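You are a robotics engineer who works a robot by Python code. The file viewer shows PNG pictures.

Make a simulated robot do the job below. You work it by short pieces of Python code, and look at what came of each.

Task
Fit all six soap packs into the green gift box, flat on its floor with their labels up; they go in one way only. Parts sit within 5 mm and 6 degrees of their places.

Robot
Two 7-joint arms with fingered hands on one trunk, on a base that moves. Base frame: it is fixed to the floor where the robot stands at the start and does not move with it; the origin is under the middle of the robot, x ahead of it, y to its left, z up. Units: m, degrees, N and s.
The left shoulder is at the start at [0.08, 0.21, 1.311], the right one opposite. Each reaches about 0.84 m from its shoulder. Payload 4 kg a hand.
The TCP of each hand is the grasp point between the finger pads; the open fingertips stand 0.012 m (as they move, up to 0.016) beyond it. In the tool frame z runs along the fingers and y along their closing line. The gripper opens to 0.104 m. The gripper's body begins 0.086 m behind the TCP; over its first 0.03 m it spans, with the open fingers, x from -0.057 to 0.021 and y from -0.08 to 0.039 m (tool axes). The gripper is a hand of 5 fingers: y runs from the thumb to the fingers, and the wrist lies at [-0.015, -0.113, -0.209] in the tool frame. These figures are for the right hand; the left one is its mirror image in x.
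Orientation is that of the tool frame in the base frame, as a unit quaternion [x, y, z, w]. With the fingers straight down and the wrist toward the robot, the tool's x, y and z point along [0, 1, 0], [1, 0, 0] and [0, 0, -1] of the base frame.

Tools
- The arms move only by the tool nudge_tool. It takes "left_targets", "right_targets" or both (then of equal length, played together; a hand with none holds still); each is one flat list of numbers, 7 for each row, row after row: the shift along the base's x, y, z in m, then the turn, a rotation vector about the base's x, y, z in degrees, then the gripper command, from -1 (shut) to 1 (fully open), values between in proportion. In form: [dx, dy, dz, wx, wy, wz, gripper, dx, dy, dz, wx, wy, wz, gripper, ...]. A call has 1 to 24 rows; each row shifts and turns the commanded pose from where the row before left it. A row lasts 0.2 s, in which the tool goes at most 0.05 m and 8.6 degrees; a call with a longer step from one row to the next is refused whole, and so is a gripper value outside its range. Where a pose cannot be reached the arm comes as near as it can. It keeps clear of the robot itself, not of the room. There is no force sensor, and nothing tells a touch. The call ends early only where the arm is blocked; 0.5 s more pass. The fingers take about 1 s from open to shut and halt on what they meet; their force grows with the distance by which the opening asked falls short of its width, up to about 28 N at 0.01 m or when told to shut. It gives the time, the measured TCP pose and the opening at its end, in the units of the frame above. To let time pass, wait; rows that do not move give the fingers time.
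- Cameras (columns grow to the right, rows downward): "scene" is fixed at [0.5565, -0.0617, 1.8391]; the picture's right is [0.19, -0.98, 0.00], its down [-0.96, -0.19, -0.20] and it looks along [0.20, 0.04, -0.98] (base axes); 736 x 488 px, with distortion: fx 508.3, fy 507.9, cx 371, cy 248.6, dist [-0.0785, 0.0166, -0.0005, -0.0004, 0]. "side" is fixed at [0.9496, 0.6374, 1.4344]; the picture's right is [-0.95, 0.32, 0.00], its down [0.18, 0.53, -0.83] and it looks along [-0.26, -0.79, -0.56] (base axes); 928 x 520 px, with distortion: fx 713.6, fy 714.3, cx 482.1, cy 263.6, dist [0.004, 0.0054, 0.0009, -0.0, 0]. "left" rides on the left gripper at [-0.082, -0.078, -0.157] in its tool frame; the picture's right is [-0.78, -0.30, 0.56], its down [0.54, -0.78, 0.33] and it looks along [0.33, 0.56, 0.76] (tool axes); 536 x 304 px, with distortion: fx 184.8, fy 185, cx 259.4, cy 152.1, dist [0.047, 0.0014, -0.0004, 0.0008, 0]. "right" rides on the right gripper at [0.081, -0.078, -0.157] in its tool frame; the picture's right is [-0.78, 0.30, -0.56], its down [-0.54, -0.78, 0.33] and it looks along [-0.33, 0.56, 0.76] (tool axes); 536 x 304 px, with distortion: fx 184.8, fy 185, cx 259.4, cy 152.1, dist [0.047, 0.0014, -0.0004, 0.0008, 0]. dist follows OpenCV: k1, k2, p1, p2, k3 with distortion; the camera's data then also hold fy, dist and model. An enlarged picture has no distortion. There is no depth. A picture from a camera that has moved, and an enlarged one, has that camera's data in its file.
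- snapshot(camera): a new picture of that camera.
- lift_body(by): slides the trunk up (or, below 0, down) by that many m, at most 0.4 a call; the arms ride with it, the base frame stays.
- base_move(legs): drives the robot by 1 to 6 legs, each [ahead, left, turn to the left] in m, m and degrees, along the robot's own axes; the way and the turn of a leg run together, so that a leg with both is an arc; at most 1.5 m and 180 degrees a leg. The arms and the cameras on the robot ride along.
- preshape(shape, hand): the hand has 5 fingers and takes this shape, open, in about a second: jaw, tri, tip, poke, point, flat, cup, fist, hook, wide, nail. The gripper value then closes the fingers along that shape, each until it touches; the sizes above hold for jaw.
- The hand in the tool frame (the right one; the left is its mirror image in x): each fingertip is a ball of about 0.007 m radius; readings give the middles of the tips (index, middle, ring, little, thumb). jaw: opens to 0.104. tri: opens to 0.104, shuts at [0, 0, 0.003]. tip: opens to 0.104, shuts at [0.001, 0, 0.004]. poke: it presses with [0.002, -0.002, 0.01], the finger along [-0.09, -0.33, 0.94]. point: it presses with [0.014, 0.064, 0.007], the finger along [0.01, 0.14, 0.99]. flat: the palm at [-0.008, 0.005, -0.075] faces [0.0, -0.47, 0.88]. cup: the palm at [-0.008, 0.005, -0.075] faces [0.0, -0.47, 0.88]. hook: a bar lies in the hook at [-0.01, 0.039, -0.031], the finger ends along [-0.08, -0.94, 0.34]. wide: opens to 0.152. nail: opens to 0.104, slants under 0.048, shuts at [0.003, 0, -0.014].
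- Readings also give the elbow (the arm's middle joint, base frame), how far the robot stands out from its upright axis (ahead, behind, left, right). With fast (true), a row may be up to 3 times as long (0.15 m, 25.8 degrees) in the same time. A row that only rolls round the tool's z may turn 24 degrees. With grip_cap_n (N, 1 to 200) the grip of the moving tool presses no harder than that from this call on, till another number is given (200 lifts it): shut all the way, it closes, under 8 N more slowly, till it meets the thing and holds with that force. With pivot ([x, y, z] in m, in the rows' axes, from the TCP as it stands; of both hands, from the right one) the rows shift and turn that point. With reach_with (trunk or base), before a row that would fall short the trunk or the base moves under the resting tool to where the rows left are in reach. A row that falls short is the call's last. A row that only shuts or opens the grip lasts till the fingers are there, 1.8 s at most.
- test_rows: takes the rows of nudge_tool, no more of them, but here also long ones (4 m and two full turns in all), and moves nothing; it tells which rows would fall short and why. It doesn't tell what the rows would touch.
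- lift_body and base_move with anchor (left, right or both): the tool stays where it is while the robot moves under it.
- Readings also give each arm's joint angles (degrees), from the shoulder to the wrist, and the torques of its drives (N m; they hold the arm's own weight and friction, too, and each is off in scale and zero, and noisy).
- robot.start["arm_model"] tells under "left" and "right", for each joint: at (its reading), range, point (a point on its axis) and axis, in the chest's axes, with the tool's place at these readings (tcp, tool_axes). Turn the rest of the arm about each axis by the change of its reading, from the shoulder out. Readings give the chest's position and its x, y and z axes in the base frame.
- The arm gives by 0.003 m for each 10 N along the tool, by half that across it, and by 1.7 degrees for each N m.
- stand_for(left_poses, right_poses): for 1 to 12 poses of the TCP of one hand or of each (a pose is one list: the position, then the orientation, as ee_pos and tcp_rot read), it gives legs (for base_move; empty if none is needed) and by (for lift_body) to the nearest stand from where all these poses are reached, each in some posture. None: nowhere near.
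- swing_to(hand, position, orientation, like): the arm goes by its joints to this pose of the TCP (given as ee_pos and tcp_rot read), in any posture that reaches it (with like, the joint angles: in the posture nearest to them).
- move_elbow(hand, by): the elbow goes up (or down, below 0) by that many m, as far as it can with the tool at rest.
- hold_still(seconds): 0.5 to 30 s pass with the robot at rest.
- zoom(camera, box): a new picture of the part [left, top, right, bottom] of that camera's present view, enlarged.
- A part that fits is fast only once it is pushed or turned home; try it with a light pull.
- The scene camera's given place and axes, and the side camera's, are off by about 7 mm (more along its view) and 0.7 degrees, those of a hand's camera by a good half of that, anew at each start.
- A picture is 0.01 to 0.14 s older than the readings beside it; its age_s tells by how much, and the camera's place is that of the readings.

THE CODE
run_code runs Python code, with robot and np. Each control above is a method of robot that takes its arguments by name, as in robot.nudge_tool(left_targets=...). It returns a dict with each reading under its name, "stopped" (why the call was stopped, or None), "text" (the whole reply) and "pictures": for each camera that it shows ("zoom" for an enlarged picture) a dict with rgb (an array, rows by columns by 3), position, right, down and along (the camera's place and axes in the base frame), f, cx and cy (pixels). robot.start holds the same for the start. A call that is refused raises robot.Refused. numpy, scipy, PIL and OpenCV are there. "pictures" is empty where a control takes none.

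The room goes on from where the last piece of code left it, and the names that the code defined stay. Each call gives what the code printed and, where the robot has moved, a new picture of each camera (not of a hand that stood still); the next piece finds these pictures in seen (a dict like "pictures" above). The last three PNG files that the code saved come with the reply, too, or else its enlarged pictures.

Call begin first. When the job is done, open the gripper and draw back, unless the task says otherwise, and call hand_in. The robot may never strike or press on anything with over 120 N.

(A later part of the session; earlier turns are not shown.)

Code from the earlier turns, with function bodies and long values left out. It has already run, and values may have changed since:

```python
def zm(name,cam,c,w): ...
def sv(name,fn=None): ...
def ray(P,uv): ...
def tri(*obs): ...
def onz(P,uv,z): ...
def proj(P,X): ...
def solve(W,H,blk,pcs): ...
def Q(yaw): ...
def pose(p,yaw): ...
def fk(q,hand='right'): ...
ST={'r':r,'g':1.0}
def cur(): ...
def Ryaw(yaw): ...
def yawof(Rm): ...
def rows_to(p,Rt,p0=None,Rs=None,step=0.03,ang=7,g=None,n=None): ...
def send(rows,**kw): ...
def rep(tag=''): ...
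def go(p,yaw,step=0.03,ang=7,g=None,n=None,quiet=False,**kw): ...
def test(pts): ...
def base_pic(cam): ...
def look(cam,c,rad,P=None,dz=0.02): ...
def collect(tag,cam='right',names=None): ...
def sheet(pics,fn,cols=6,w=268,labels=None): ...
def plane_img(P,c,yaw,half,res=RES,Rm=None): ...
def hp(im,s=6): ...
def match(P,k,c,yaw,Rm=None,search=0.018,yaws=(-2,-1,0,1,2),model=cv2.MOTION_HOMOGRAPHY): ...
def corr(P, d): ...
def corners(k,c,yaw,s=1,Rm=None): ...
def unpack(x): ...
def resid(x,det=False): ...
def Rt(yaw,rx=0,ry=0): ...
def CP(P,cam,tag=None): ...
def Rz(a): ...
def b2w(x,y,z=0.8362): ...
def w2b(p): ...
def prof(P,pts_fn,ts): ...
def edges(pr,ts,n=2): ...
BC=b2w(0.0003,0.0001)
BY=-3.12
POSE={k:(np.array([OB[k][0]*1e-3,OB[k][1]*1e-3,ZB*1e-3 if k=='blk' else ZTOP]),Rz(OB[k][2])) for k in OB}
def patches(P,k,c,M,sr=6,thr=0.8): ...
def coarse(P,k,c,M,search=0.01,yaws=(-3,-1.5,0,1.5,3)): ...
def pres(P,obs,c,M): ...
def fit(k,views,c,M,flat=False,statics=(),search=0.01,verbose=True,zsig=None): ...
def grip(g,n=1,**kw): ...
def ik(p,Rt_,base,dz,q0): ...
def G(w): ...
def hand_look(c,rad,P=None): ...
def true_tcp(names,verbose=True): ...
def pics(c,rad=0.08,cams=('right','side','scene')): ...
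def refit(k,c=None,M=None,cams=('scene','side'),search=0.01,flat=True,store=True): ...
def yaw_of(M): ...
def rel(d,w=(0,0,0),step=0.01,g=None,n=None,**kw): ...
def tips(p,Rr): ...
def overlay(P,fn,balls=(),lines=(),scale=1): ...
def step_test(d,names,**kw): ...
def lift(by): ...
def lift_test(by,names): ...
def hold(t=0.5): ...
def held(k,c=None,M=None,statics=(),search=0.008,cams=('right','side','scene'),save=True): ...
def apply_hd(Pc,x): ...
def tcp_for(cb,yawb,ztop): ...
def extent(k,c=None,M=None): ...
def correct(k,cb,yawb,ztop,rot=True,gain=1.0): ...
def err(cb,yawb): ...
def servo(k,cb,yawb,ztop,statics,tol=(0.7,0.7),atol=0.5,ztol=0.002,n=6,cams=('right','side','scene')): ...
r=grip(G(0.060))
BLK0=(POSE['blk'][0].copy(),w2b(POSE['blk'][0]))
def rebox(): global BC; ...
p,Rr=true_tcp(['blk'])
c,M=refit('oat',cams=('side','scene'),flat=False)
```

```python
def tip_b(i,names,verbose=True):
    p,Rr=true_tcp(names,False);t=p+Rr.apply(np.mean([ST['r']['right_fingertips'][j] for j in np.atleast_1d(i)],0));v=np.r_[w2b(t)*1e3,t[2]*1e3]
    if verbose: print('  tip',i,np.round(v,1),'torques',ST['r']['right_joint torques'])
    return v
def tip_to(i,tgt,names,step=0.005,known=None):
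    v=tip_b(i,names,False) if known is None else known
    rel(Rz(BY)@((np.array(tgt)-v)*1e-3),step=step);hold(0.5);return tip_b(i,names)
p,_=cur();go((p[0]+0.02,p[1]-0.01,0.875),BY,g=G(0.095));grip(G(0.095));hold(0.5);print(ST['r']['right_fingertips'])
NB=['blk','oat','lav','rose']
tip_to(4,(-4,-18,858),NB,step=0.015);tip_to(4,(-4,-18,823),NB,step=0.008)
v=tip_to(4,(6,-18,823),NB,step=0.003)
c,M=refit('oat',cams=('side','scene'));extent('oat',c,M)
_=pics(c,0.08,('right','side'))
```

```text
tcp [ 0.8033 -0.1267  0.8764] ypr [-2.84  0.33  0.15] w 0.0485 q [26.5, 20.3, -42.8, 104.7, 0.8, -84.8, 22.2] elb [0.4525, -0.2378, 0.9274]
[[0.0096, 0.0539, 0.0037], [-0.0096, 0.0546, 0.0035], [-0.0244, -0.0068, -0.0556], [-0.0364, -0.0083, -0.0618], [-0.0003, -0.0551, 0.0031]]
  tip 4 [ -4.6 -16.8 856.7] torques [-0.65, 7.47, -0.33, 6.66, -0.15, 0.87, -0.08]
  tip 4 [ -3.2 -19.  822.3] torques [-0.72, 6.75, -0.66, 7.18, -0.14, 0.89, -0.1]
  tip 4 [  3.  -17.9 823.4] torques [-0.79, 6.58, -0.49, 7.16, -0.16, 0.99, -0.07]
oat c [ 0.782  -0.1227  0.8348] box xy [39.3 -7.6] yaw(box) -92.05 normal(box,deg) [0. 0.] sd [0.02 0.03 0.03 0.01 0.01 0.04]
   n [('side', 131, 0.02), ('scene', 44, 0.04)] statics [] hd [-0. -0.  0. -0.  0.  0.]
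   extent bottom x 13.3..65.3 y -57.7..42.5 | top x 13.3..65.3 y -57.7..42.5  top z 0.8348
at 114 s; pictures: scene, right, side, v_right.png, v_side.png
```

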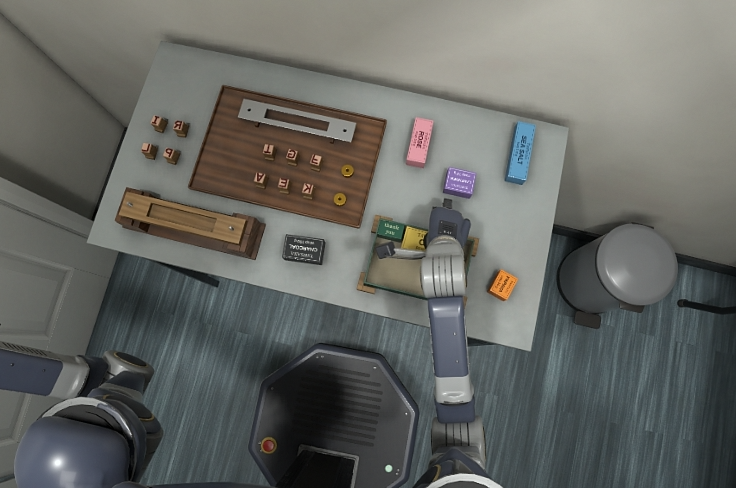

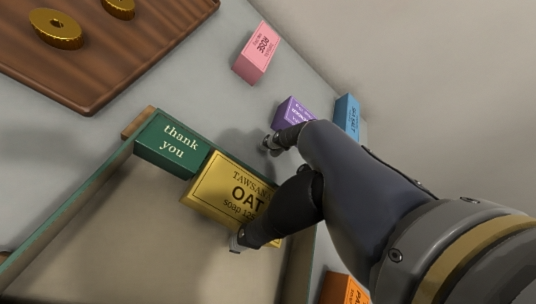

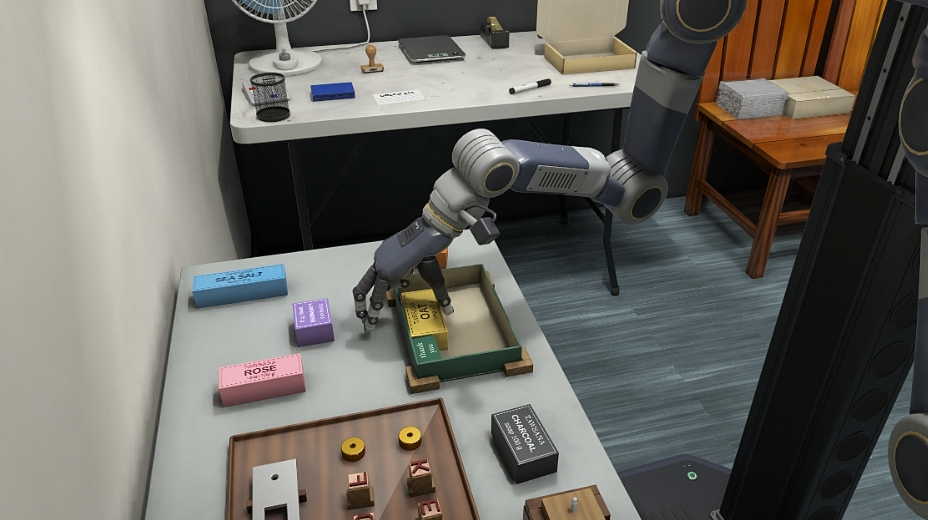

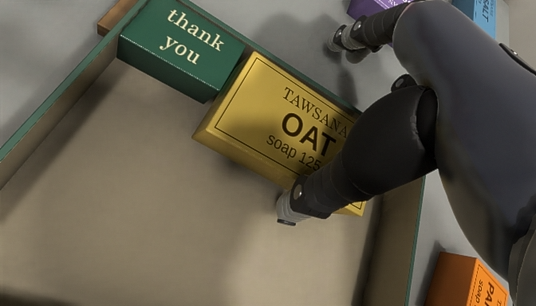

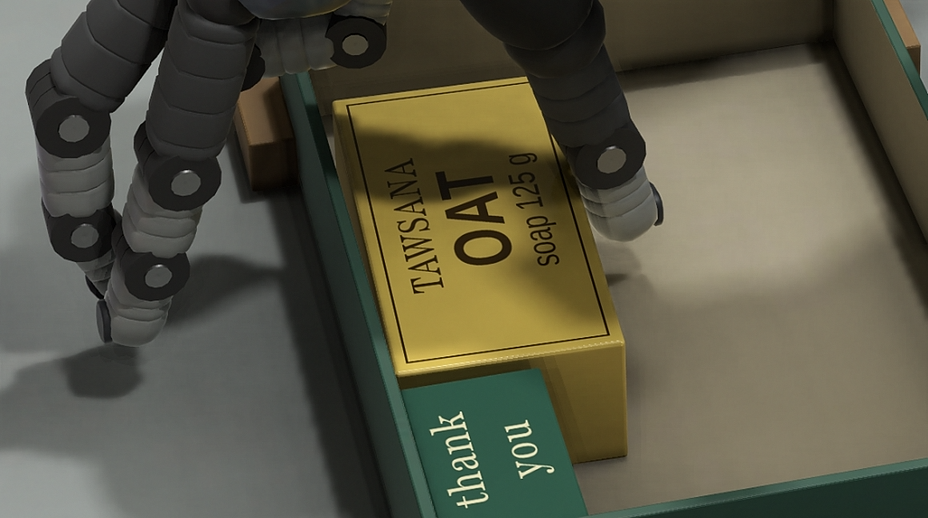

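```python
def oat_state(k='oat'):
    c,M=refit(k,cams=('side','scene'),search=0.006);extent(k,c,M);return w2b(c)*1e3,yaw_of(M)-BY
for i in range(3):
    rel(Rz(BY)@np.array([0.0018,0,0]),step=0.002);hold(0.5);tip_b(4,NB);xy,yw=oat_state()
    if xy[0]>40.8: break
rel(Rz(BY)@np.array([-0.006,0,0]),step=0.003);rel([0,0,0.04],step=0.012);grip(G(0.056));hold(0.5);rebox()
tip_to(4,(40,-74,858),NB,step=0.015);v=tip_to(4,(40,-74,842),NB,step=0.008)
assert -80<v[1]<-68
v=tip_to(4,(40,-74,825),NB,step=0.006)
v=tip_to(4,(40,-66,825),NB,step=0.003);oat_state()
_=pics(POSE['oat'][0],0.09,('right','side'))
```

```text
tip 4 [  5.4 -18.5 824.8] torques [-0.78, 7.53, -0.49, 6.85, -0.14, 1.13, -0.06]
oat c [ 0.7837 -0.1232  0.8348] box xy [41. -8.] yaw(box) -90.15 normal(box,deg) [0. 0.] sd [0.02 0.04 0.03 0.01 0.01 0.04]
   n [('side', 129, 0.02), ('scene', 41, 0.05)] statics [] hd [-0.  0. -0. -0.  0. -0.]
   extent bottom x 16.6..65.4 y -57.3..41.3 | top x 16.6..65.4 y -57.3..41.3  top z 0.8348
blk c [ 0.7974 -0.0456  0.8347] box xy [50.4 70.2] yaw(box) -89.93 normal(box,deg) [ 0. -0.] sd [0.03 0.02 0.01 0.01 0.01 0.13]
   n [('scene', 26, 0.01), ('side', 26, 0.01)] statics [] hd [ 0. -0.  0. -0.  0. -0.]
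box centre [ 0.7433 -0.1129  0.8362]
  tip 4 [ 40.7 -74.6 857.9] torques [-1.0, 7.59, -0.31, 6.72, -0.07, 0.89, -0.07]
  tip 4 [ 40.6 -72.8 842.3] torques [-0.8, 7.53, -0.15, 6.99, -0.04, 0.91, -0.09]
  tip 4 [ 40.3 -74.2 825.8] torques [-0.62, 7.45, -0.45, 7.1, -0.01, 0.92, -0.12]
  tip 4 [ 40.1 -67.3 824.7] torques [-0.58, 7.51, -0.42, 7.23, -0.03, 0.92, -0.11]
oat c [ 0.7837 -0.1233  0.8348] box xy [41.  -8.2] yaw(box) -90.14 normal(box,deg) [0. 0.] sd [0.01 0.02 0.01 0.01 0.01 0.04]
   n [('side', 137, 0.02), ('scene', 75, 0.04)] statics [] hd [-0. -0.  0. -0. -0. -0.]
   extent bottom x 16.6..65.3 y -57.5..41.2 | top x 16.6..65.3 y -57.5..41.2  top z 0.8348
at 126 s; pictures: scene, right, side, v_right.png, v_side.png
```

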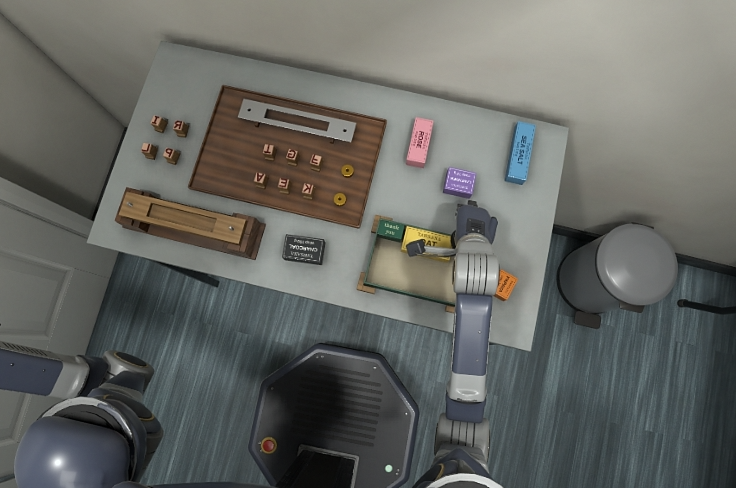

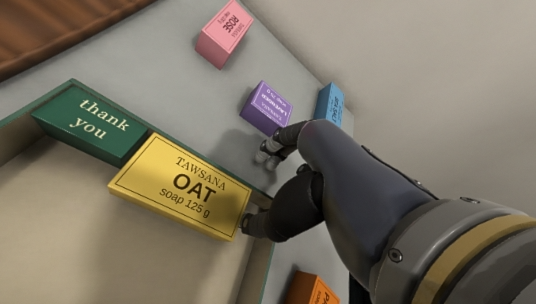

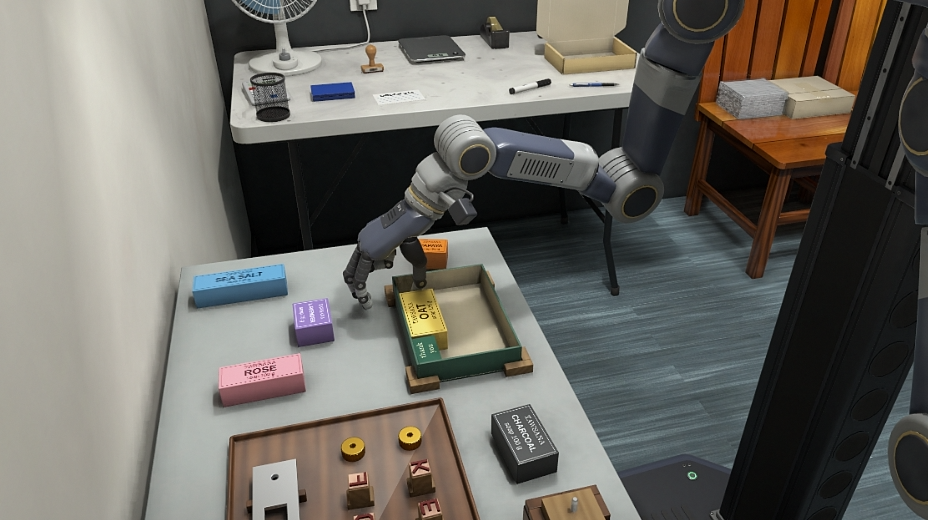

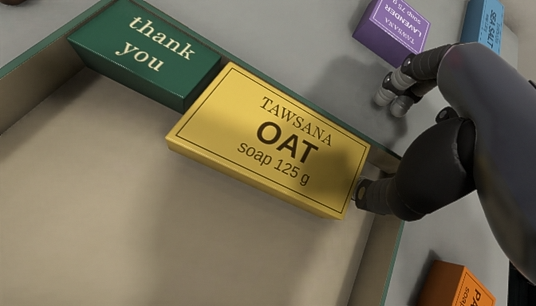

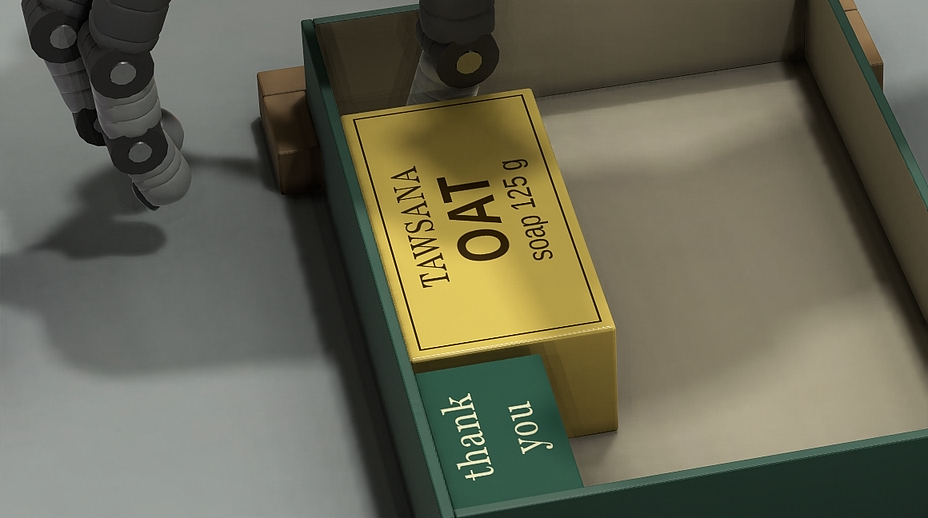

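```python
for i in range(7):
    rel(Rz(BY)@np.array([0,0.002,0]),step=0.002);hold(0.5);tip_b(4,NB);xy,yw=oat_state()
    if xy[1]>-4.0: break
rel(Rz(BY)@np.array([0,-0.008,0]),step=0.003);rel([0,0,0.06],step=0.012);hold(0.5);rebox();oat_state()
_=pics(POSE['oat'][0],0.09,('right','side'))
```

```text
tip 4 [ 38.  -65.8 825.3] torques [-0.81, 7.31, -0.46, 7.06, 0.03, 0.87, -0.06]
oat c [ 0.7835 -0.1222  0.8348] box xy [40.7 -7. ] yaw(box) -90.47 normal(box,deg) [0. 0.] sd [0.01 0.02 0.01 0.01 0.01 0.04]
   n [('side', 137, 0.02), ('scene', 73, 0.03)] statics [] hd [ 0.  0. -0.  0.  0.  0.]
   extent bottom x 16.0..65.3 y -56.5..42.4 | top x 16.0..65.3 y -56.5..42.4  top z 0.8348
  tip 4 [ 39.2 -64.4 825.1] torques [-1.01, 6.73, -0.59, 6.97, 0.12, 0.93, -0.06]
oat c [ 0.7836 -0.1208  0.8348] box xy [40.7 -5.7] yaw(box) -90.45 normal(box,deg) [0. 0.] sd [0.01 0.02 0.01 0.01 0.01 0.03]
   n [('side', 137, 0.02), ('scene', 70, 0.03)] statics [] hd [-0. -0. -0.  0. -0.  0.]
   extent bottom x 16.0..65.3 y -55.1..43.8 | top x 16.0..65.3 y -55.1..43.8  top z 0.8348
  tip 4 [ 39.3 -62.3 824.9] torques [-1.43, 7.54, -0.74, 7.3, 0.28, 0.92, 0.03]
oat c [ 0.7838 -0.1185  0.8348] box xy [40.7 -3.4] yaw(box) -90.37 normal(box,deg) [ 0. -0.] sd [0.01 0.02 0.01 0.01 0.01 0.04]
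   n [('side', 137, 0.02), ('scene', 68, 0.03)] statics [] hd [-0. -0.  0. -0. -0.  0.]
   extent bottom x 16.2..65.3 y -52.8..46.0 | top x 16.2..65.3 y -52.8..46.0  top z 0.8348
blk c [ 0.7974 -0.0452  0.8347] box xy [50.3 70.6] yaw(box) -89.93 normal(box,deg) [ 0. -0.] sd [0.03 0.02 0.01 0.01 0.01 0.13]
   n [('scene', 26, 0.01), ('side', 26, 0.01)] statics [] hd [-0.  0. -0. -0. -0. -0.]
box centre [ 0.7433 -0.1125  0.8362]
oat c [ 0.7837 -0.1186  0.8348] box xy [40.7 -3.9] yaw(box) -90.4 normal(box,deg) [ 0. -0.] sd [0.01 0.02 0.01 0.01 0.01 0.03]
   n [('side', 137, 0.03), ('scene', 59, 0.04)] statics [] hd [-0.  0. -0.  0. -0. -0.]
   extent bottom x 16.1..65.3 y -53.3..45.5 | top x 16.1..65.3 y -53.3..45.5  top z 0.8348
at 132 s; pictures: scene, right, side, v_right.png, v_side.png
```

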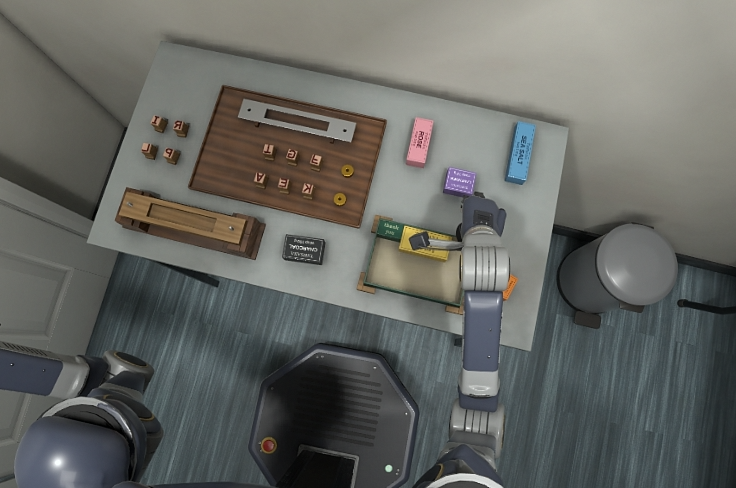

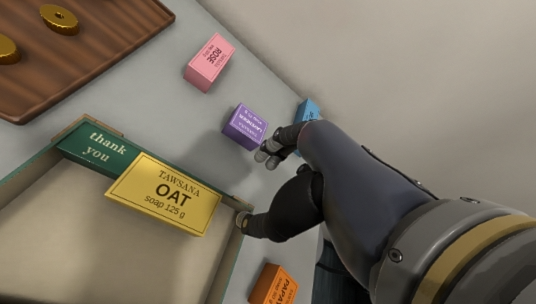

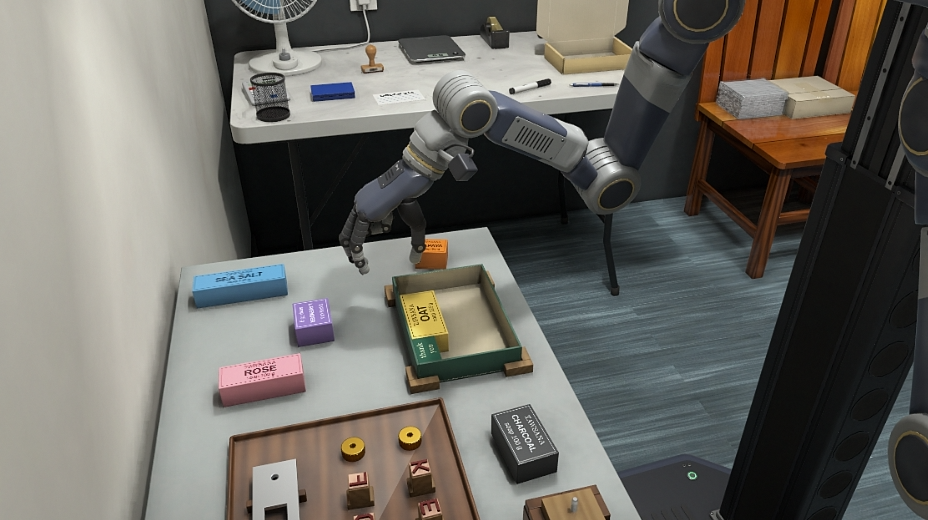

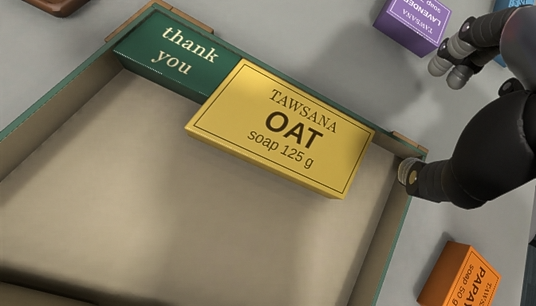

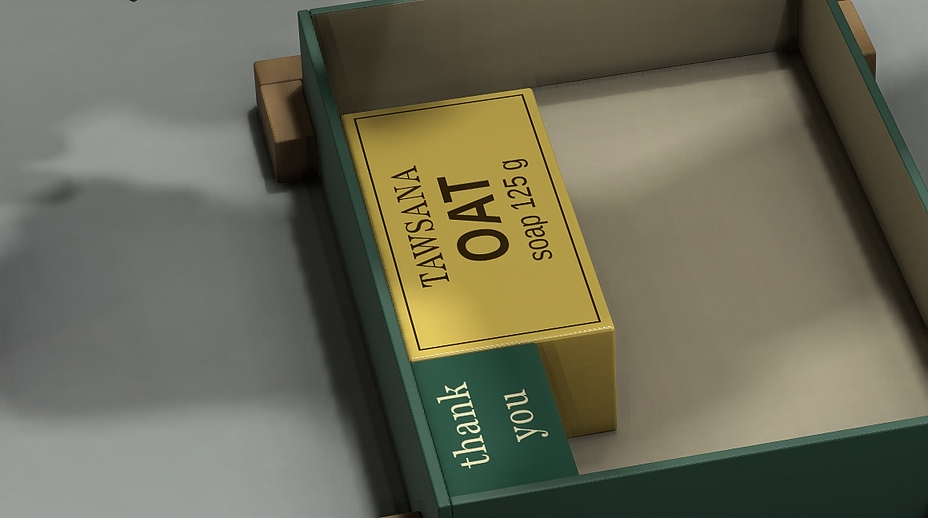

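```python
def base_to(x,y,h=0.0):
    bx,by,bh=ST['r']['robot x, y, heading'];d=Rz(bh).T@np.array([x-bx,y-by,0])
    r=robot.base_move(legs=[[float(d[0]),float(d[1]),float(h-bh)]]);ST['r']=r;print('base',r['stopped'],r['robot x, y, heading'])
    if r['stopped']: raise RuntimeError('base stopped')
def trunk_to(z): lift(z-ST['r']['chest position'][2])
def centre_over(k,yaw,names,z=0.856,tol=0.001,n=6):
    c=POSE[k][0];tgt=np.array([c[0],c[1],z])
    for i in range(n):
        hold(0.5);p,Rr=true_tcp(names);e=tgt-p;w=(Ryaw(yaw)*Rr.inv()).as_rotvec(degrees=True)
        if np.abs(e[:2]).max()<tol and abs(e[2])<0.004 and np.abs(w).max()<0.7: break
        rel(e*(1 if np.linalg.norm(e)>0.003 else 0.7),w if np.abs(w).max()>0.5 else (0,0,0),step=0.008)
    return p
rel([0,0,0.02]);trunk_to(1.26)
go((0.80,-0.25,0.90),45,g=G(0.058))
base_to(0.475,0.022)
c,M=refit('salt',cams=('side','scene'),search=0.012);ys=yaw_of(M)-90;print(ys)
go((c[0],c[1],0.885),ys);go((c[0],c[1],0.858),ys)
vs=[('side',CP(look('side',c,0.09),'side')),('scene',CP(look('scene',c,0.09),'scene'))];fit('salt',vs,c,M,flat=True)
p=centre_over('salt',ys,['salt','lav','rose'])
_=pics(c,0.08,('right','side'))
```

```text
tcp [ 0.7991 -0.2509  0.8999] ypr [44.97 -0.04 -0.11] w 0.0576 q [50.4, 29.3, -36.6, 86.5, 47.9, -87.1, -51.4] elb [0.4565, -0.295, 0.9899]
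base None [0.4729, 0.0243, -0.2]
salt c [ 1.0177 -0.2874  0.8319] box xy [ 283.5 -159.8] yaw(box) -179.64 normal(box,deg) [-0. -0.] sd [0.02 0.02 0.01 0.01 0.01 0.03]
   n [('side', 147, 0.02), ('scene', 42, 0.03)] statics [] hd [ 0.  0. -0.  0.  0.  0.]
87.23500156880425
 tcp [ 1.0162 -0.2877  0.8838] ypr [87.02 -0.11  0.  ] w 0.0576 q [38.1, 54.4, -37.1, 42.7, 66.2, -97.1, -98.3] elb [0.7286, -0.3433, 1.0756]
 tcp [ 1.0185 -0.2867  0.8574] ypr [87.36 -0.34  0.12] w 0.0576 q [36.3, 54.4, -37.0, 37.1, 65.8, -94.0, -102.5] elb [0.731, -0.3334, 1.0704]
salt c [ 1.0177 -0.2875  0.8318] box xy [ 283.5 -159.8] yaw(box) -179.64 normal(box,deg) [-0. -0.] sd [0.02 0.02 0.02 0.01 0.01 0.03]
   n [('side', 84, 0.03), ('scene', 122, 0.02)] statics [] hd [-0. -0.  0.  0. -0. -0.]
true tcp [ 1.0183 -0.2868  0.858 ] [87.47 -0.18  0.07] diff mm [ 0.  -0.   0.5] [('salt', 127), ('lav', 93), ('rose', 108)]
at 141 s; pictures: scene, right, left, side, v_right.png, v_side.png
```

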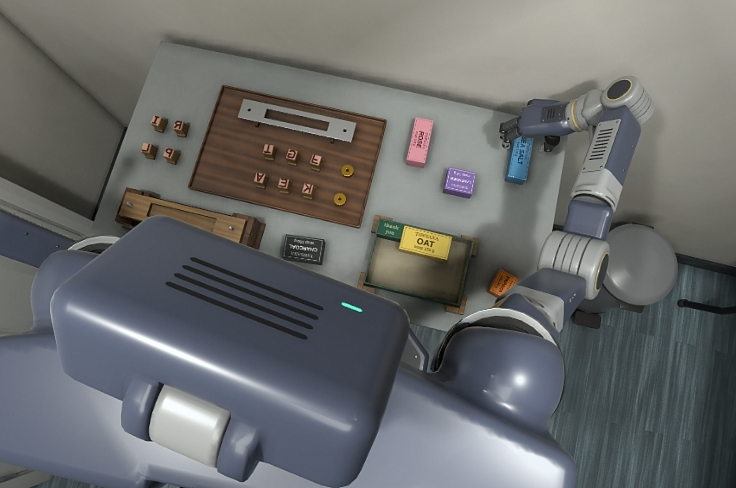

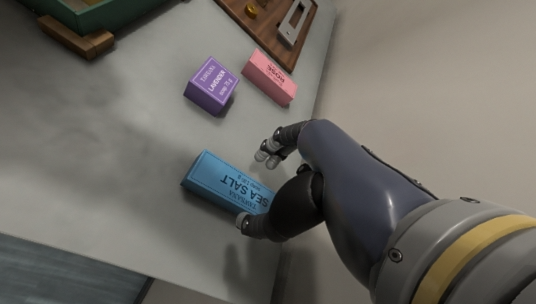

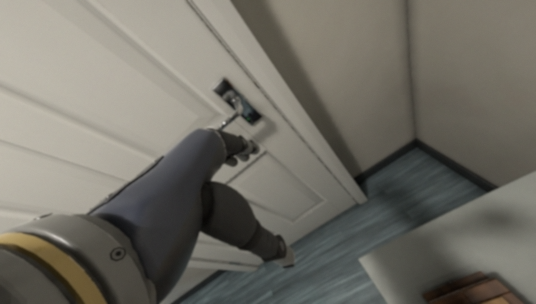

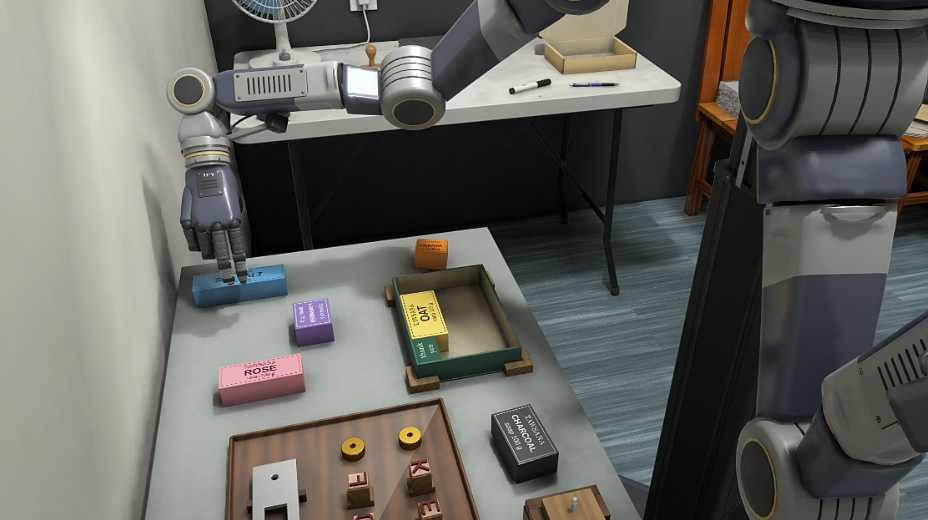

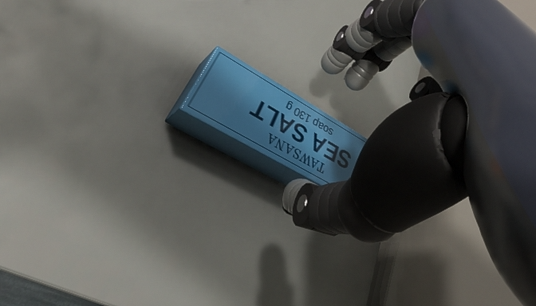

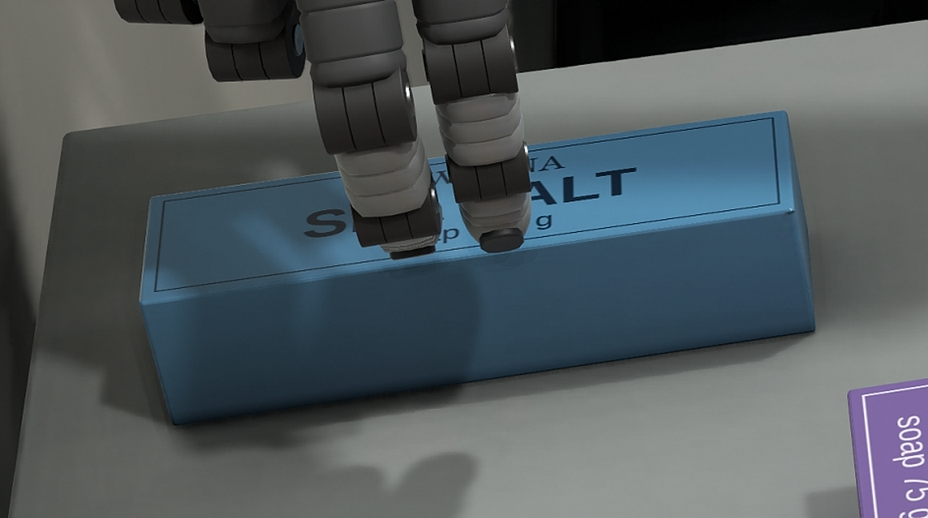

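```python
def pick(k,names,w,zg=0.8298,cap=200,cams=('right','side','scene')):
    p,Rr=true_tcp(names,False);lift(zg-p[2]);hold(0.7);p,Rr=true_tcp(names)
    if abs(p[2]-zg)>0.001:
        lift(zg-p[2]);hold(0.7);p,Rr=true_tcp(names)
    c,M=POSE[k]
    print('offset',np.round(Rr.inv().apply(c-p)*1e3,1))
    assert np.linalg.norm((c-p)[:2])<0.004
    grip(G(w+0.005));r=grip(-1,grip_cap_n=12);r=grip(-1,n=2,grip_cap_n=cap);hold(1.0)
    print(ST['r']['right_gripper_width'],ST['r']['right_fingertips'])
    st=[n for n in names if n!=k]
    held(k,c,M,statics=st,cams=cams)
    rel([0,0,0.008],step=0.004)
    for i in range(3):
        hold(1.0);held(k,statics=st,cams=cams);print(ST['r']['right_gripper_width'])
pick('salt',['salt','lav','rose'],0.0385)
```

```text
true tcp [ 1.0181 -0.2876  0.8299] [87.46 -0.18  0.03] diff mm [-0.4  1.   0.8] [('salt', 110), ('lav', 93), ('rose', 90)]
offset [ 0.4  0.1 -2. ]
0.0291 [[0.0092, 0.0236, 0.0043], [-0.0086, 0.0239, 0.0039], [-0.0255, -0.0054, -0.0649], [-0.0365, -0.005, -0.0698], [-0.0007, -0.0244, 0.0031]]
salt c [ 1.0177 -0.2873  0.8318] box xy [ 283.5 -159.6] yaw(box) -179.18 normal(box,deg) [-0.  0.] sd [0.02 0.02 0.02 0.06 0.03 0.03]
   n [('right', 106, 0.03), ('side', 74, 0.02), ('scene', 98, 0.02)] statics [93, 89] hd [-0.12 -2.46 -0.54  0.02 -0.    0.01]
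   in hand [ 0.3  0.3 -2. ] tilt [0.1 0.2] tcp [ 1.018  -0.2875  0.8298] [87.5 -0.2  0.1]
salt c [ 1.0175 -0.2876  0.8395] box xy [ 283.3 -160. ] yaw(box) -179.35 normal(box,deg) [-0.3  0.1] sd [0.02 0.02 0.02 0.06 0.03 0.03]
   n [('right', 106, 0.02), ('side', 74, 0.03), ('scene', 98, 0.02)] statics [93, 90] hd [-0.16 -1.07  0.22  0.06 -0.16  0.04]
   in hand [ 0.3  0.3 -2. ] tilt [0.4 0.3] tcp [ 1.0177 -0.2879  0.8374] [87.5 -0.2  0.1]
0.0291
salt c [ 1.0174 -0.2876  0.8394] box xy [ 283.3 -159.9] yaw(box) -179.35 normal(box,deg) [-0.3  0.1] sd [0.02 0.02 0.02 0.06 0.03 0.03]
   n [('right', 106, 0.02), ('side', 74, 0.03), ('scene', 98, 0.02)] statics [93, 91] hd [-0.19 -1.11  0.25  0.05 -0.16  0.04]
   in hand [ 0.3  0.3 -2. ] tilt [0.4 0.3] tcp [ 1.0177 -0.2879  0.8374] [87.5 -0.2  0.1]
0.0291
salt c [ 1.0174 -0.2876  0.8394] box xy [ 283.3 -159.9] yaw(box) -179.35 normal(box,deg) [-0.3  0.1] sd [0.02 0.02 0.02 0.06 0.03 0.03]
   n [('right', 107, 0.02), ('side', 74, 0.02), ('scene', 98, 0.02)] statics [93, 90] hd [-0.19 -1.1   0.25  0.05 -0.16  0.04]
   in hand [ 0.3  0.3 -2. ] tilt [0.4 0.3] tcp [ 1.0177 -0.2879  0.8374] [87.5 -0.2  0.1]
0.0291
at 150 s; pictures: scene, right, left, side, v_right.png, v_side.png, v_scene.png
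```

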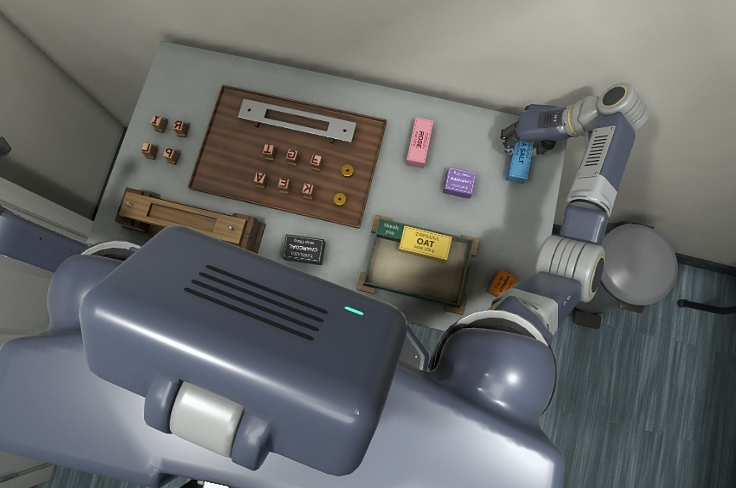

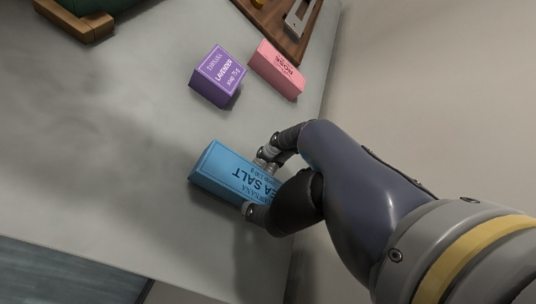

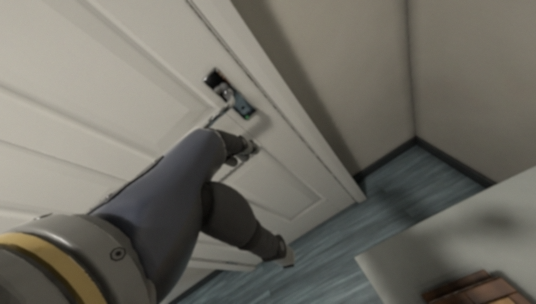

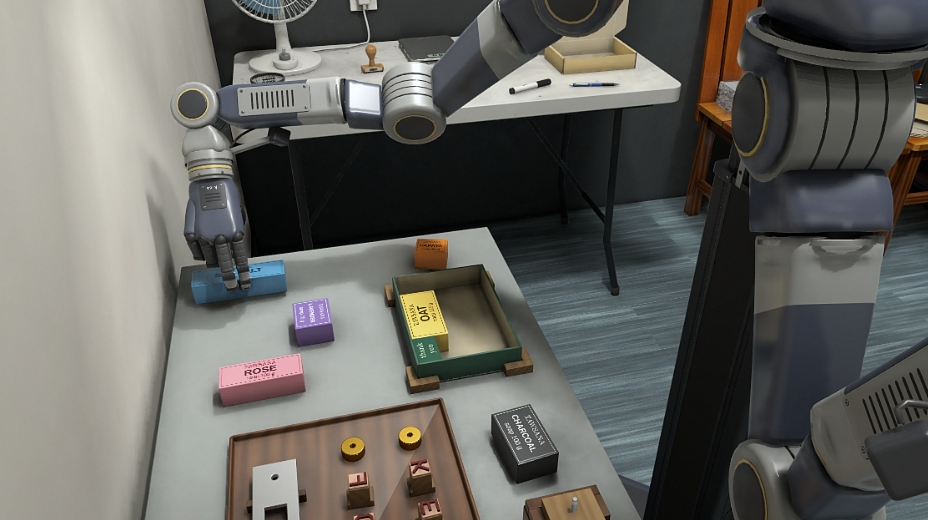

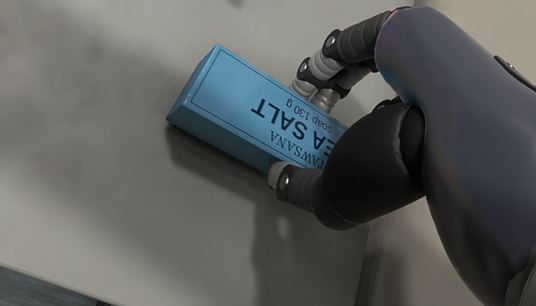

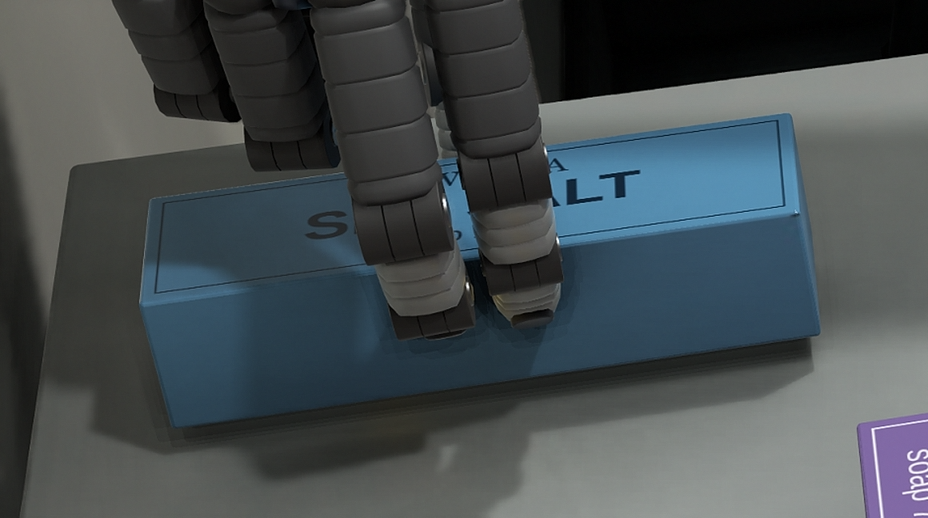

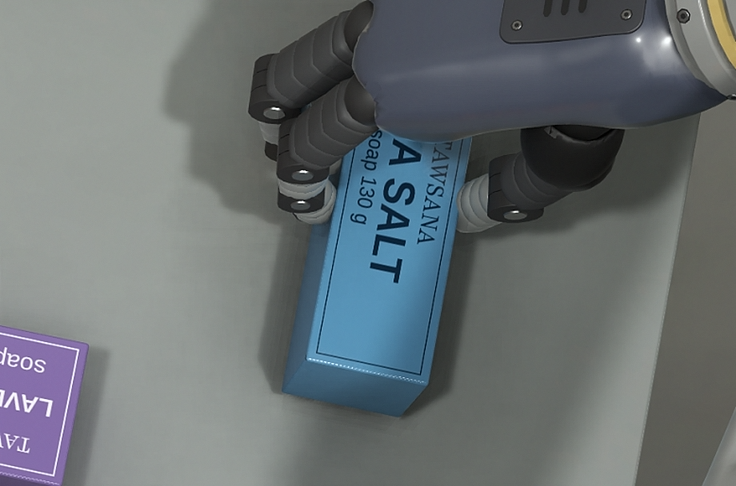

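```python
lift(0.05);hold(0.5)
base_to(0.28,0.02);rep()
rebox();oat_state()
p,Rr=tcp_for((0,-74.4),180,0.885)
go(p,Rr,step=0.02,ang=4);hold()
SB=('blk','oat')
_=held('salt',statics=SB);extent('salt')
print(servo('salt',(0,-74.4),180,0.8715,SB,tol=(0.4,0.6),atol=0.3,n=8));extent('salt')
```

```text
base None [0.2835, 0.0187, 0.3]
 tcp [ 0.8307 -0.2927  0.8874] ypr [87.71 -0.23  0.12] w 0.0292 q [37.3, 54.8, -38.6, 38.5, 67.2, -94.6, -101.3] elb [0.5461, -0.3424, 1.0969]
blk c [ 0.7974 -0.0452  0.8347] box xy [50.4 70.1] yaw(box) -89.91 normal(box,deg) [ 0. -0.] sd [0.03 0.02 0.01 0.01 0.01 0.13]
   n [('scene', 26, 0.01), ('side', 26, 0.01)] statics [] hd [-0.  0.  0.  0.  0. -0.]
box centre [ 0.7433 -0.1125  0.8362]
oat c [ 0.7837 -0.1186  0.8348] box xy [40.7 -3.9] yaw(box) -90.4 normal(box,deg) [ 0. -0.] sd [0.01 0.02 0.01 0.01 0.01 0.03]
   n [('side', 137, 0.03), ('scene', 137, 0.03)] statics [] hd [-0.  0.  0. -0. -0.  0.]
   extent bottom x 16.1..65.3 y -53.3..45.5 | top x 16.1..65.3 y -53.3..45.5  top z 0.8348
 tcp [ 0.7383 -0.1845  0.8853] ypr [87.02 -0.22  0.46] w 0.0292 q [44.7, 31.1, -43.0, 78.3, 58.8, -98.3, -81.8] elb [0.4561, -0.3, 1.0184]
salt c [ 0.7388 -0.1845  0.8867] box xy [ -0.6 -72.1] yaw(box) 179.86 normal(box,deg) [0.7 0. ] sd [0.02 0.03 0.02 0.06 0.04 0.05]
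   n [('right', 105, 0.02), ('side', 77, 0.01), ('scene', 63, 0.01)] statics [0, 22] hd [-0.11  1.24 -0.37  0.27 -0.04 -0.05]
   in hand [ 0.6  0.1 -2.1] tilt [-0.   0.5] tcp [ 0.7394 -0.1846  0.8845] [86.9 -0.4  0.7]
   extent bottom x -65.2..63.4 y -91.6..-52.7 | top x -64.8..63.7 y -91.5..-52.7  top z 0.8867
salt c [ 0.7404 -0.1866  0.8704] box xy [  1.1 -74.2] yaw(box) -179.98 normal(box,deg) [-0.2 -0.1] sd [0.02 0.03 0.03 0.06 0.04 0.05]
   n [('right', 105, 0.02), ('side', 79, 0.02), ('scene', 61, 0.01)] statics [2, 29] hd [ 0.44  0.85 -0.86  0.12 -0.13  0.14]
   in hand [ 0.6  0.  -2.2] tilt [0.  0.5] tcp [ 0.741  -0.1867  0.8683] [87.2 -0.6 -0.2]
   extent bottom x -63.0..65.5 y -93.4..-54.9 | top x -63.2..65.4 y -93.5..-54.9  top z 0.8704
salt c [ 0.7397 -0.1873  0.8707] box xy [  0.5 -74.9] yaw(box) -179.98 normal(box,deg) [-0.2 -0.1] sd [0.02 0.03 0.03 0.06 0.04 0.05]
   n [('right', 105, 0.02), ('side', 79, 0.01), ('scene', 61, 0.01)] statics [0, 28] hd [ 0.5   0.76 -0.24  0.22 -0.13  0.13]
   in hand [ 0.6  0.1 -2.1] tilt [0.  0.5] tcp [ 0.7403 -0.1874  0.8685] [87.2 -0.6 -0.2]
   extent bottom x -63.7..64.8 y -94.1..-55.6 | top x -63.8..64.7 y -94.2..-55.6  top z 0.8707
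salt c [ 0.7393 -0.1861  0.8709] box xy [ -0.  -73.7] yaw(box) -179.52 normal(box,deg) [-0.2 -0.1] sd [0.02 0.03 0.03 0.06 0.04 0.05]
   n [('right', 104, 0.02), ('side', 78, 0.01), ('scene', 60, 0.01)] statics [0, 30] hd [ 0.71  1.55 -0.21  0.22 -0.16  0.07]
   in hand [ 0.8  0.1 -2. ] tilt [0.1 0.4] tcp [ 0.7401 -0.1862  0.8688] [87.2 -0.6 -0.1]
   extent bottom x -64.3..64.5 y -93.5..-53.9 | top x -64.4..64.4 y -93.5..-53.9  top z 0.8709
salt c [ 0.739  -0.1875  0.8717] box xy [ -0.2 -75.1] yaw(box) -179.99 normal(box,deg) [-0.1 -0.1] sd [0.02 0.03 0.03 0.06 0.04 0.05]
   n [('right', 104, 0.02), ('side', 79, 0.01), ('scene', 60, 0.01)] statics [2, 27] hd [ 0.2  -1.1  -0.26  0.32 -0.12  0.13]
   in hand [ 0.8  0.1 -2. ] tilt [0.1 0.5] tcp [ 0.7399 -0.1876  0.8697] [86.7 -0.5 -0. ]
   extent bottom x -64.4..64.1 y -94.3..-55.8 | top x -64.4..64.1 y -94.3..-55.8  top z 0.8717
salt c [ 0.739  -0.1874  0.8717] box xy [ -0.2 -75.1] yaw(box) -179.98 normal(box,deg) [-0.1 -0.1] sd [0.02 0.03 0.03 0.06 0.04 0.06]
   n [('right', 105, 0.02), ('side', 77, 0.01), ('scene', 60, 0.01)] statics [2, 27] hd [-0.01 -1.03 -0.21  0.33 -0.08  0.11]
   in hand [ 0.8  0.1 -2.1] tilt [0.1 0.5] tcp [ 0.7398 -0.1876  0.8696] [86.7 -0.6 -0. ]
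   extent bottom x -64.4..64.1 y -94.3..-55.8 | top x -64.4..64.1 y -94.4..-55.8  top z 0.8717
salt c [ 0.7388 -0.1862  0.8707] box xy [ -0.5 -73.9] yaw(box) -179.97 normal(box,deg) [-0.1 -0. ] sd [0.02 0.03 0.03 0.06 0.04 0.05]
   n [('right', 104, 0.02), ('side', 78, 0.01), ('scene', 61, 0.01)] statics [0, 30] hd [ 0.18 -0.19 -0.1   0.16 -0.09  0.09]
   in hand [ 0.8  0.1 -2.1] tilt [0.  0.5] tcp [ 0.7396 -0.1864  0.8687] [86.7 -0.5 -0.1]
   extent bottom x -64.7..63.8 y -93.1..-54.6 | top x -64.8..63.7 y -93.2..-54.6  top z 0.8707
salt c [ 0.739  -0.187   0.8719] box xy [ -0.2 -74.7] yaw(box) -179.96 normal(box,deg) [-0.1 -0.1] sd [0.02 0.03 0.03 0.06 0.04 0.05]
   n [('right', 104, 0.02), ('side', 79, 0.02), ('scene', 61, 0.01)] statics [2, 28] hd [-0.05 -0.29 -1.08  0.1  -0.08  0.1 ]
   in hand [ 0.8  0.1 -2.1] tilt [-0.   0.5] tcp [ 0.7398 -0.1872  0.8697] [86.7 -0.6 -0.1]
   extent bottom x -64.4..64.1 y -93.9..-55.3 | top x -64.5..64.0 y -94.0..-55.4  top z 0.8719
True
   extent bottom x -64.4..64.1 y -93.9..-55.3 | top x -64.5..64.0 y -94.0..-55.4  top z 0.8719
at 164 s; pictures: scene, right, left, side, v_right.png, v_side.png, v_scene.png
```

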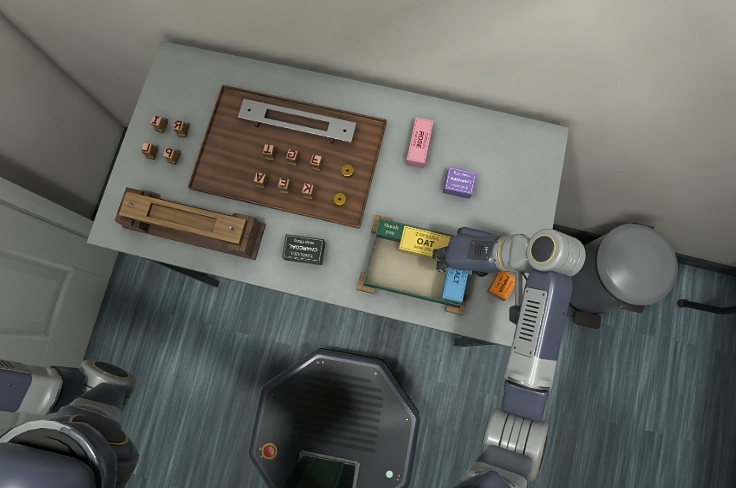

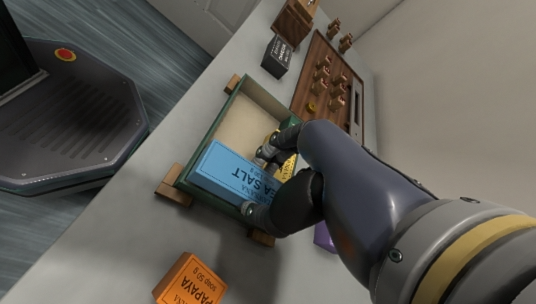

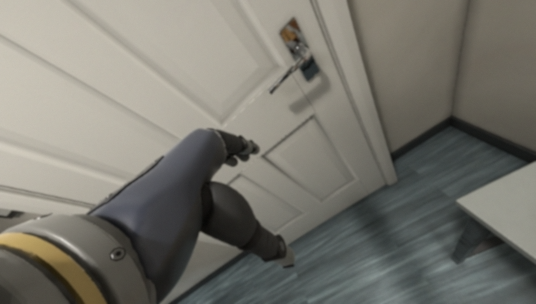

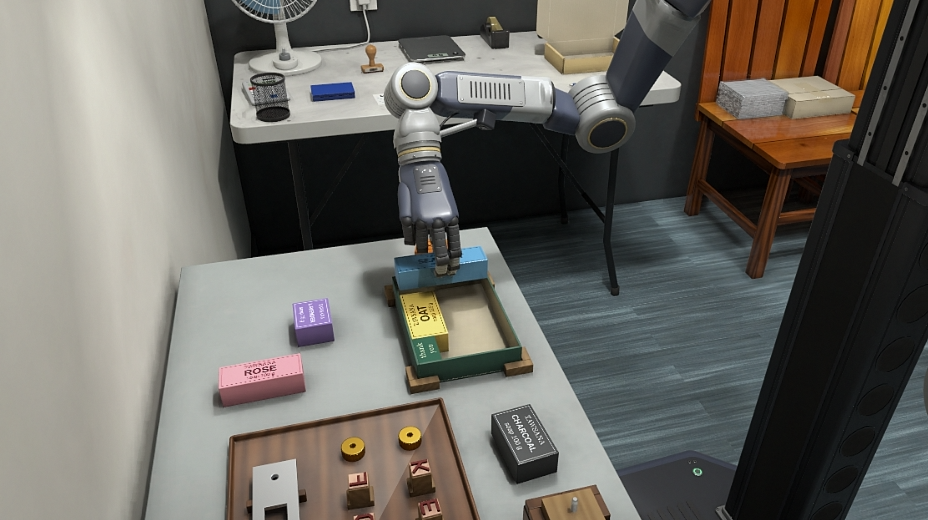

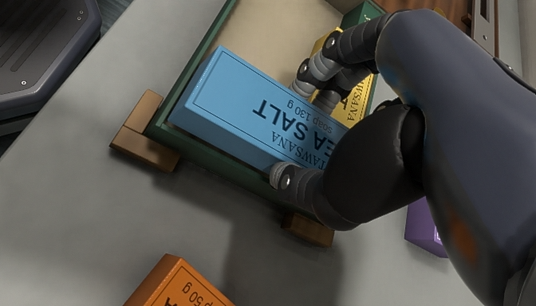

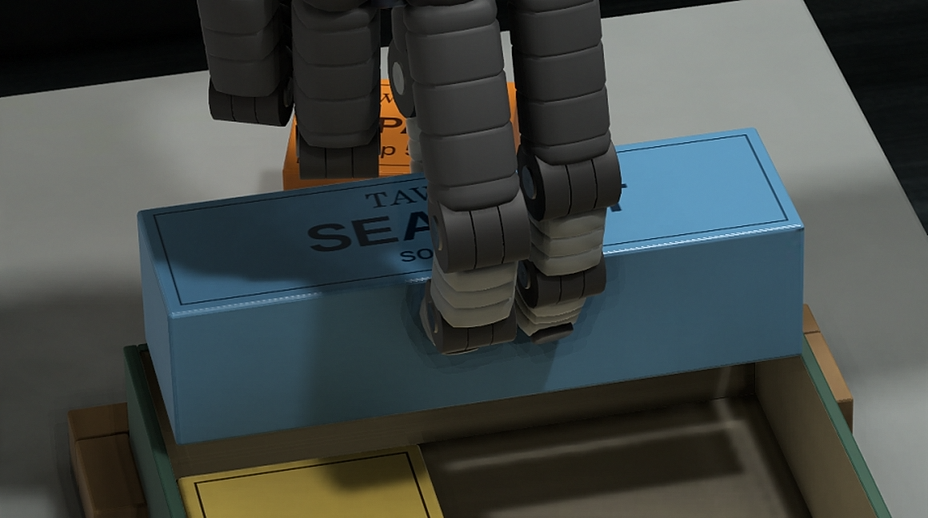

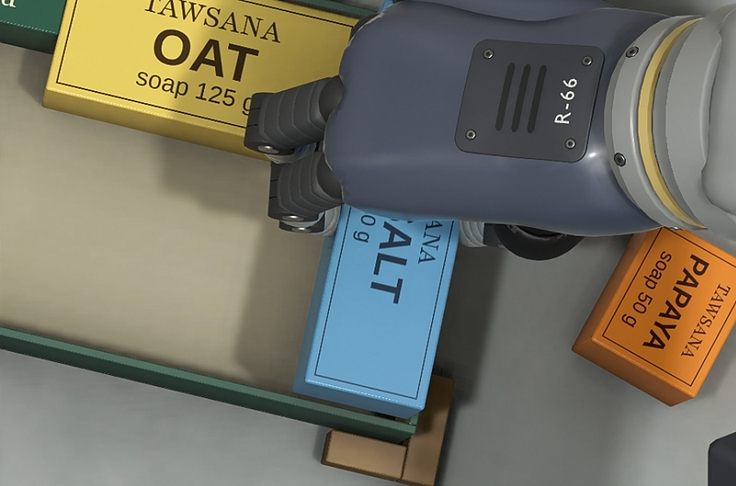

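```python
def walls():
    Ps=CP(look('scene',b2w(0,0),0.115),'scene');Pd=CP(look('side',b2w(0,0),0.115),'side')
    for nm,P in(('scene',Ps),('side',Pd)):
        ts=-np.arange(0.062,0.0695,0.00005)
        print(nm,'near',[edges(prof(P,lambda t:np.array([b2w(t,y) for y in np.linspace(a,a+0.02,40)]),ts),ts) for a in(-0.05,0.0,0.06)])
        ts=np.arange(0.062,0.0695,0.00005)
        print(nm,'far',[edges(prof(P,lambda t:np.array([b2w(t,y) for y in np.linspace(a,a+0.02,40)]),ts),ts) for a in(-0.05,0.0,0.06)])
        ts=np.arange(0.092,0.1,0.00005)
        print(nm,'left',[edges(prof(P,lambda t:np.array([b2w(x,t) for x in np.linspace(a,a+0.02,40)]),ts),ts) for a in(-0.055,0.01)])
walls()
t0=np.array(ST['r']['right_joint torques']);print(t0)
lift(-0.007);hold(0.6);_=held('salt',statics=SB);extent('salt');print(np.array(ST['r']['right_joint torques'])-t0)
```

```text
scene near [[(-65.5, 5.4), (-67.8, 6.8)], [(-65.5, 5.5), (-67.8, 7.5)], [(-65.4, 6.1), (-67.8, 8.2)]]
scene far [[(62.35, 3.8), (64.25, 10.2)], [(62.15, 20.9), (64.5, 15.5)], [(65.6, 4.7), (68.7, 5.0)]]
scene left [[(98.2, 6.0), (98.85, 4.2)], [(98.15, 4.4), (98.75, 3.9)]]
side near [[(-65.7, 5.9), (-67.8, 3.7)], [(-65.7, 6.6), (-68.05, 14.2)], [(-65.65, 8.0), (-68.05, 14.1)]]
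side far [[(62.25, 22.3), (65.05, 6.9)], [(62.1, 32.6), (62.55, 37.0)], [(65.55, 9.7), (68.15, 7.9)]]
side left [[(95.0, 2.2), (97.7, 7.4)], [(95.05, 10.4), (97.85, 7.4)]]
[-0.66  9.59  0.74  6.47  1.04  0.19 -0.08]
salt c [ 0.7385 -0.187   0.8648] box xy [ -0.7 -74.7] yaw(box) 179.19 normal(box,deg) [-0.4 -0.3] sd [0.02 0.03 0.03 0.06 0.04 0.06]
   n [('right', 105, 0.02), ('side', 79, 0.02), ('scene', 61, 0.02)] statics [3, 29] hd [ 0.46  0.51 -2.16  0.16 -0.15  0.1 ]
   in hand [ 1.3  0.  -2. ] tilt [0.3 0.2] tcp [ 0.7398 -0.1871  0.8628] [86.7 -0.5 -0.1]
   extent bottom x -65.0..64.0 y -94.7..-54.4 | top x -65.2..63.8 y -94.8..-54.5  top z 0.8648
[ 0.24 -0.07 -0.15  0.06 -0.12 -0.02  0.02]
at 165 s; pictures: scene, right, left, side, v_right.png, v_side.png, v_scene.png
```

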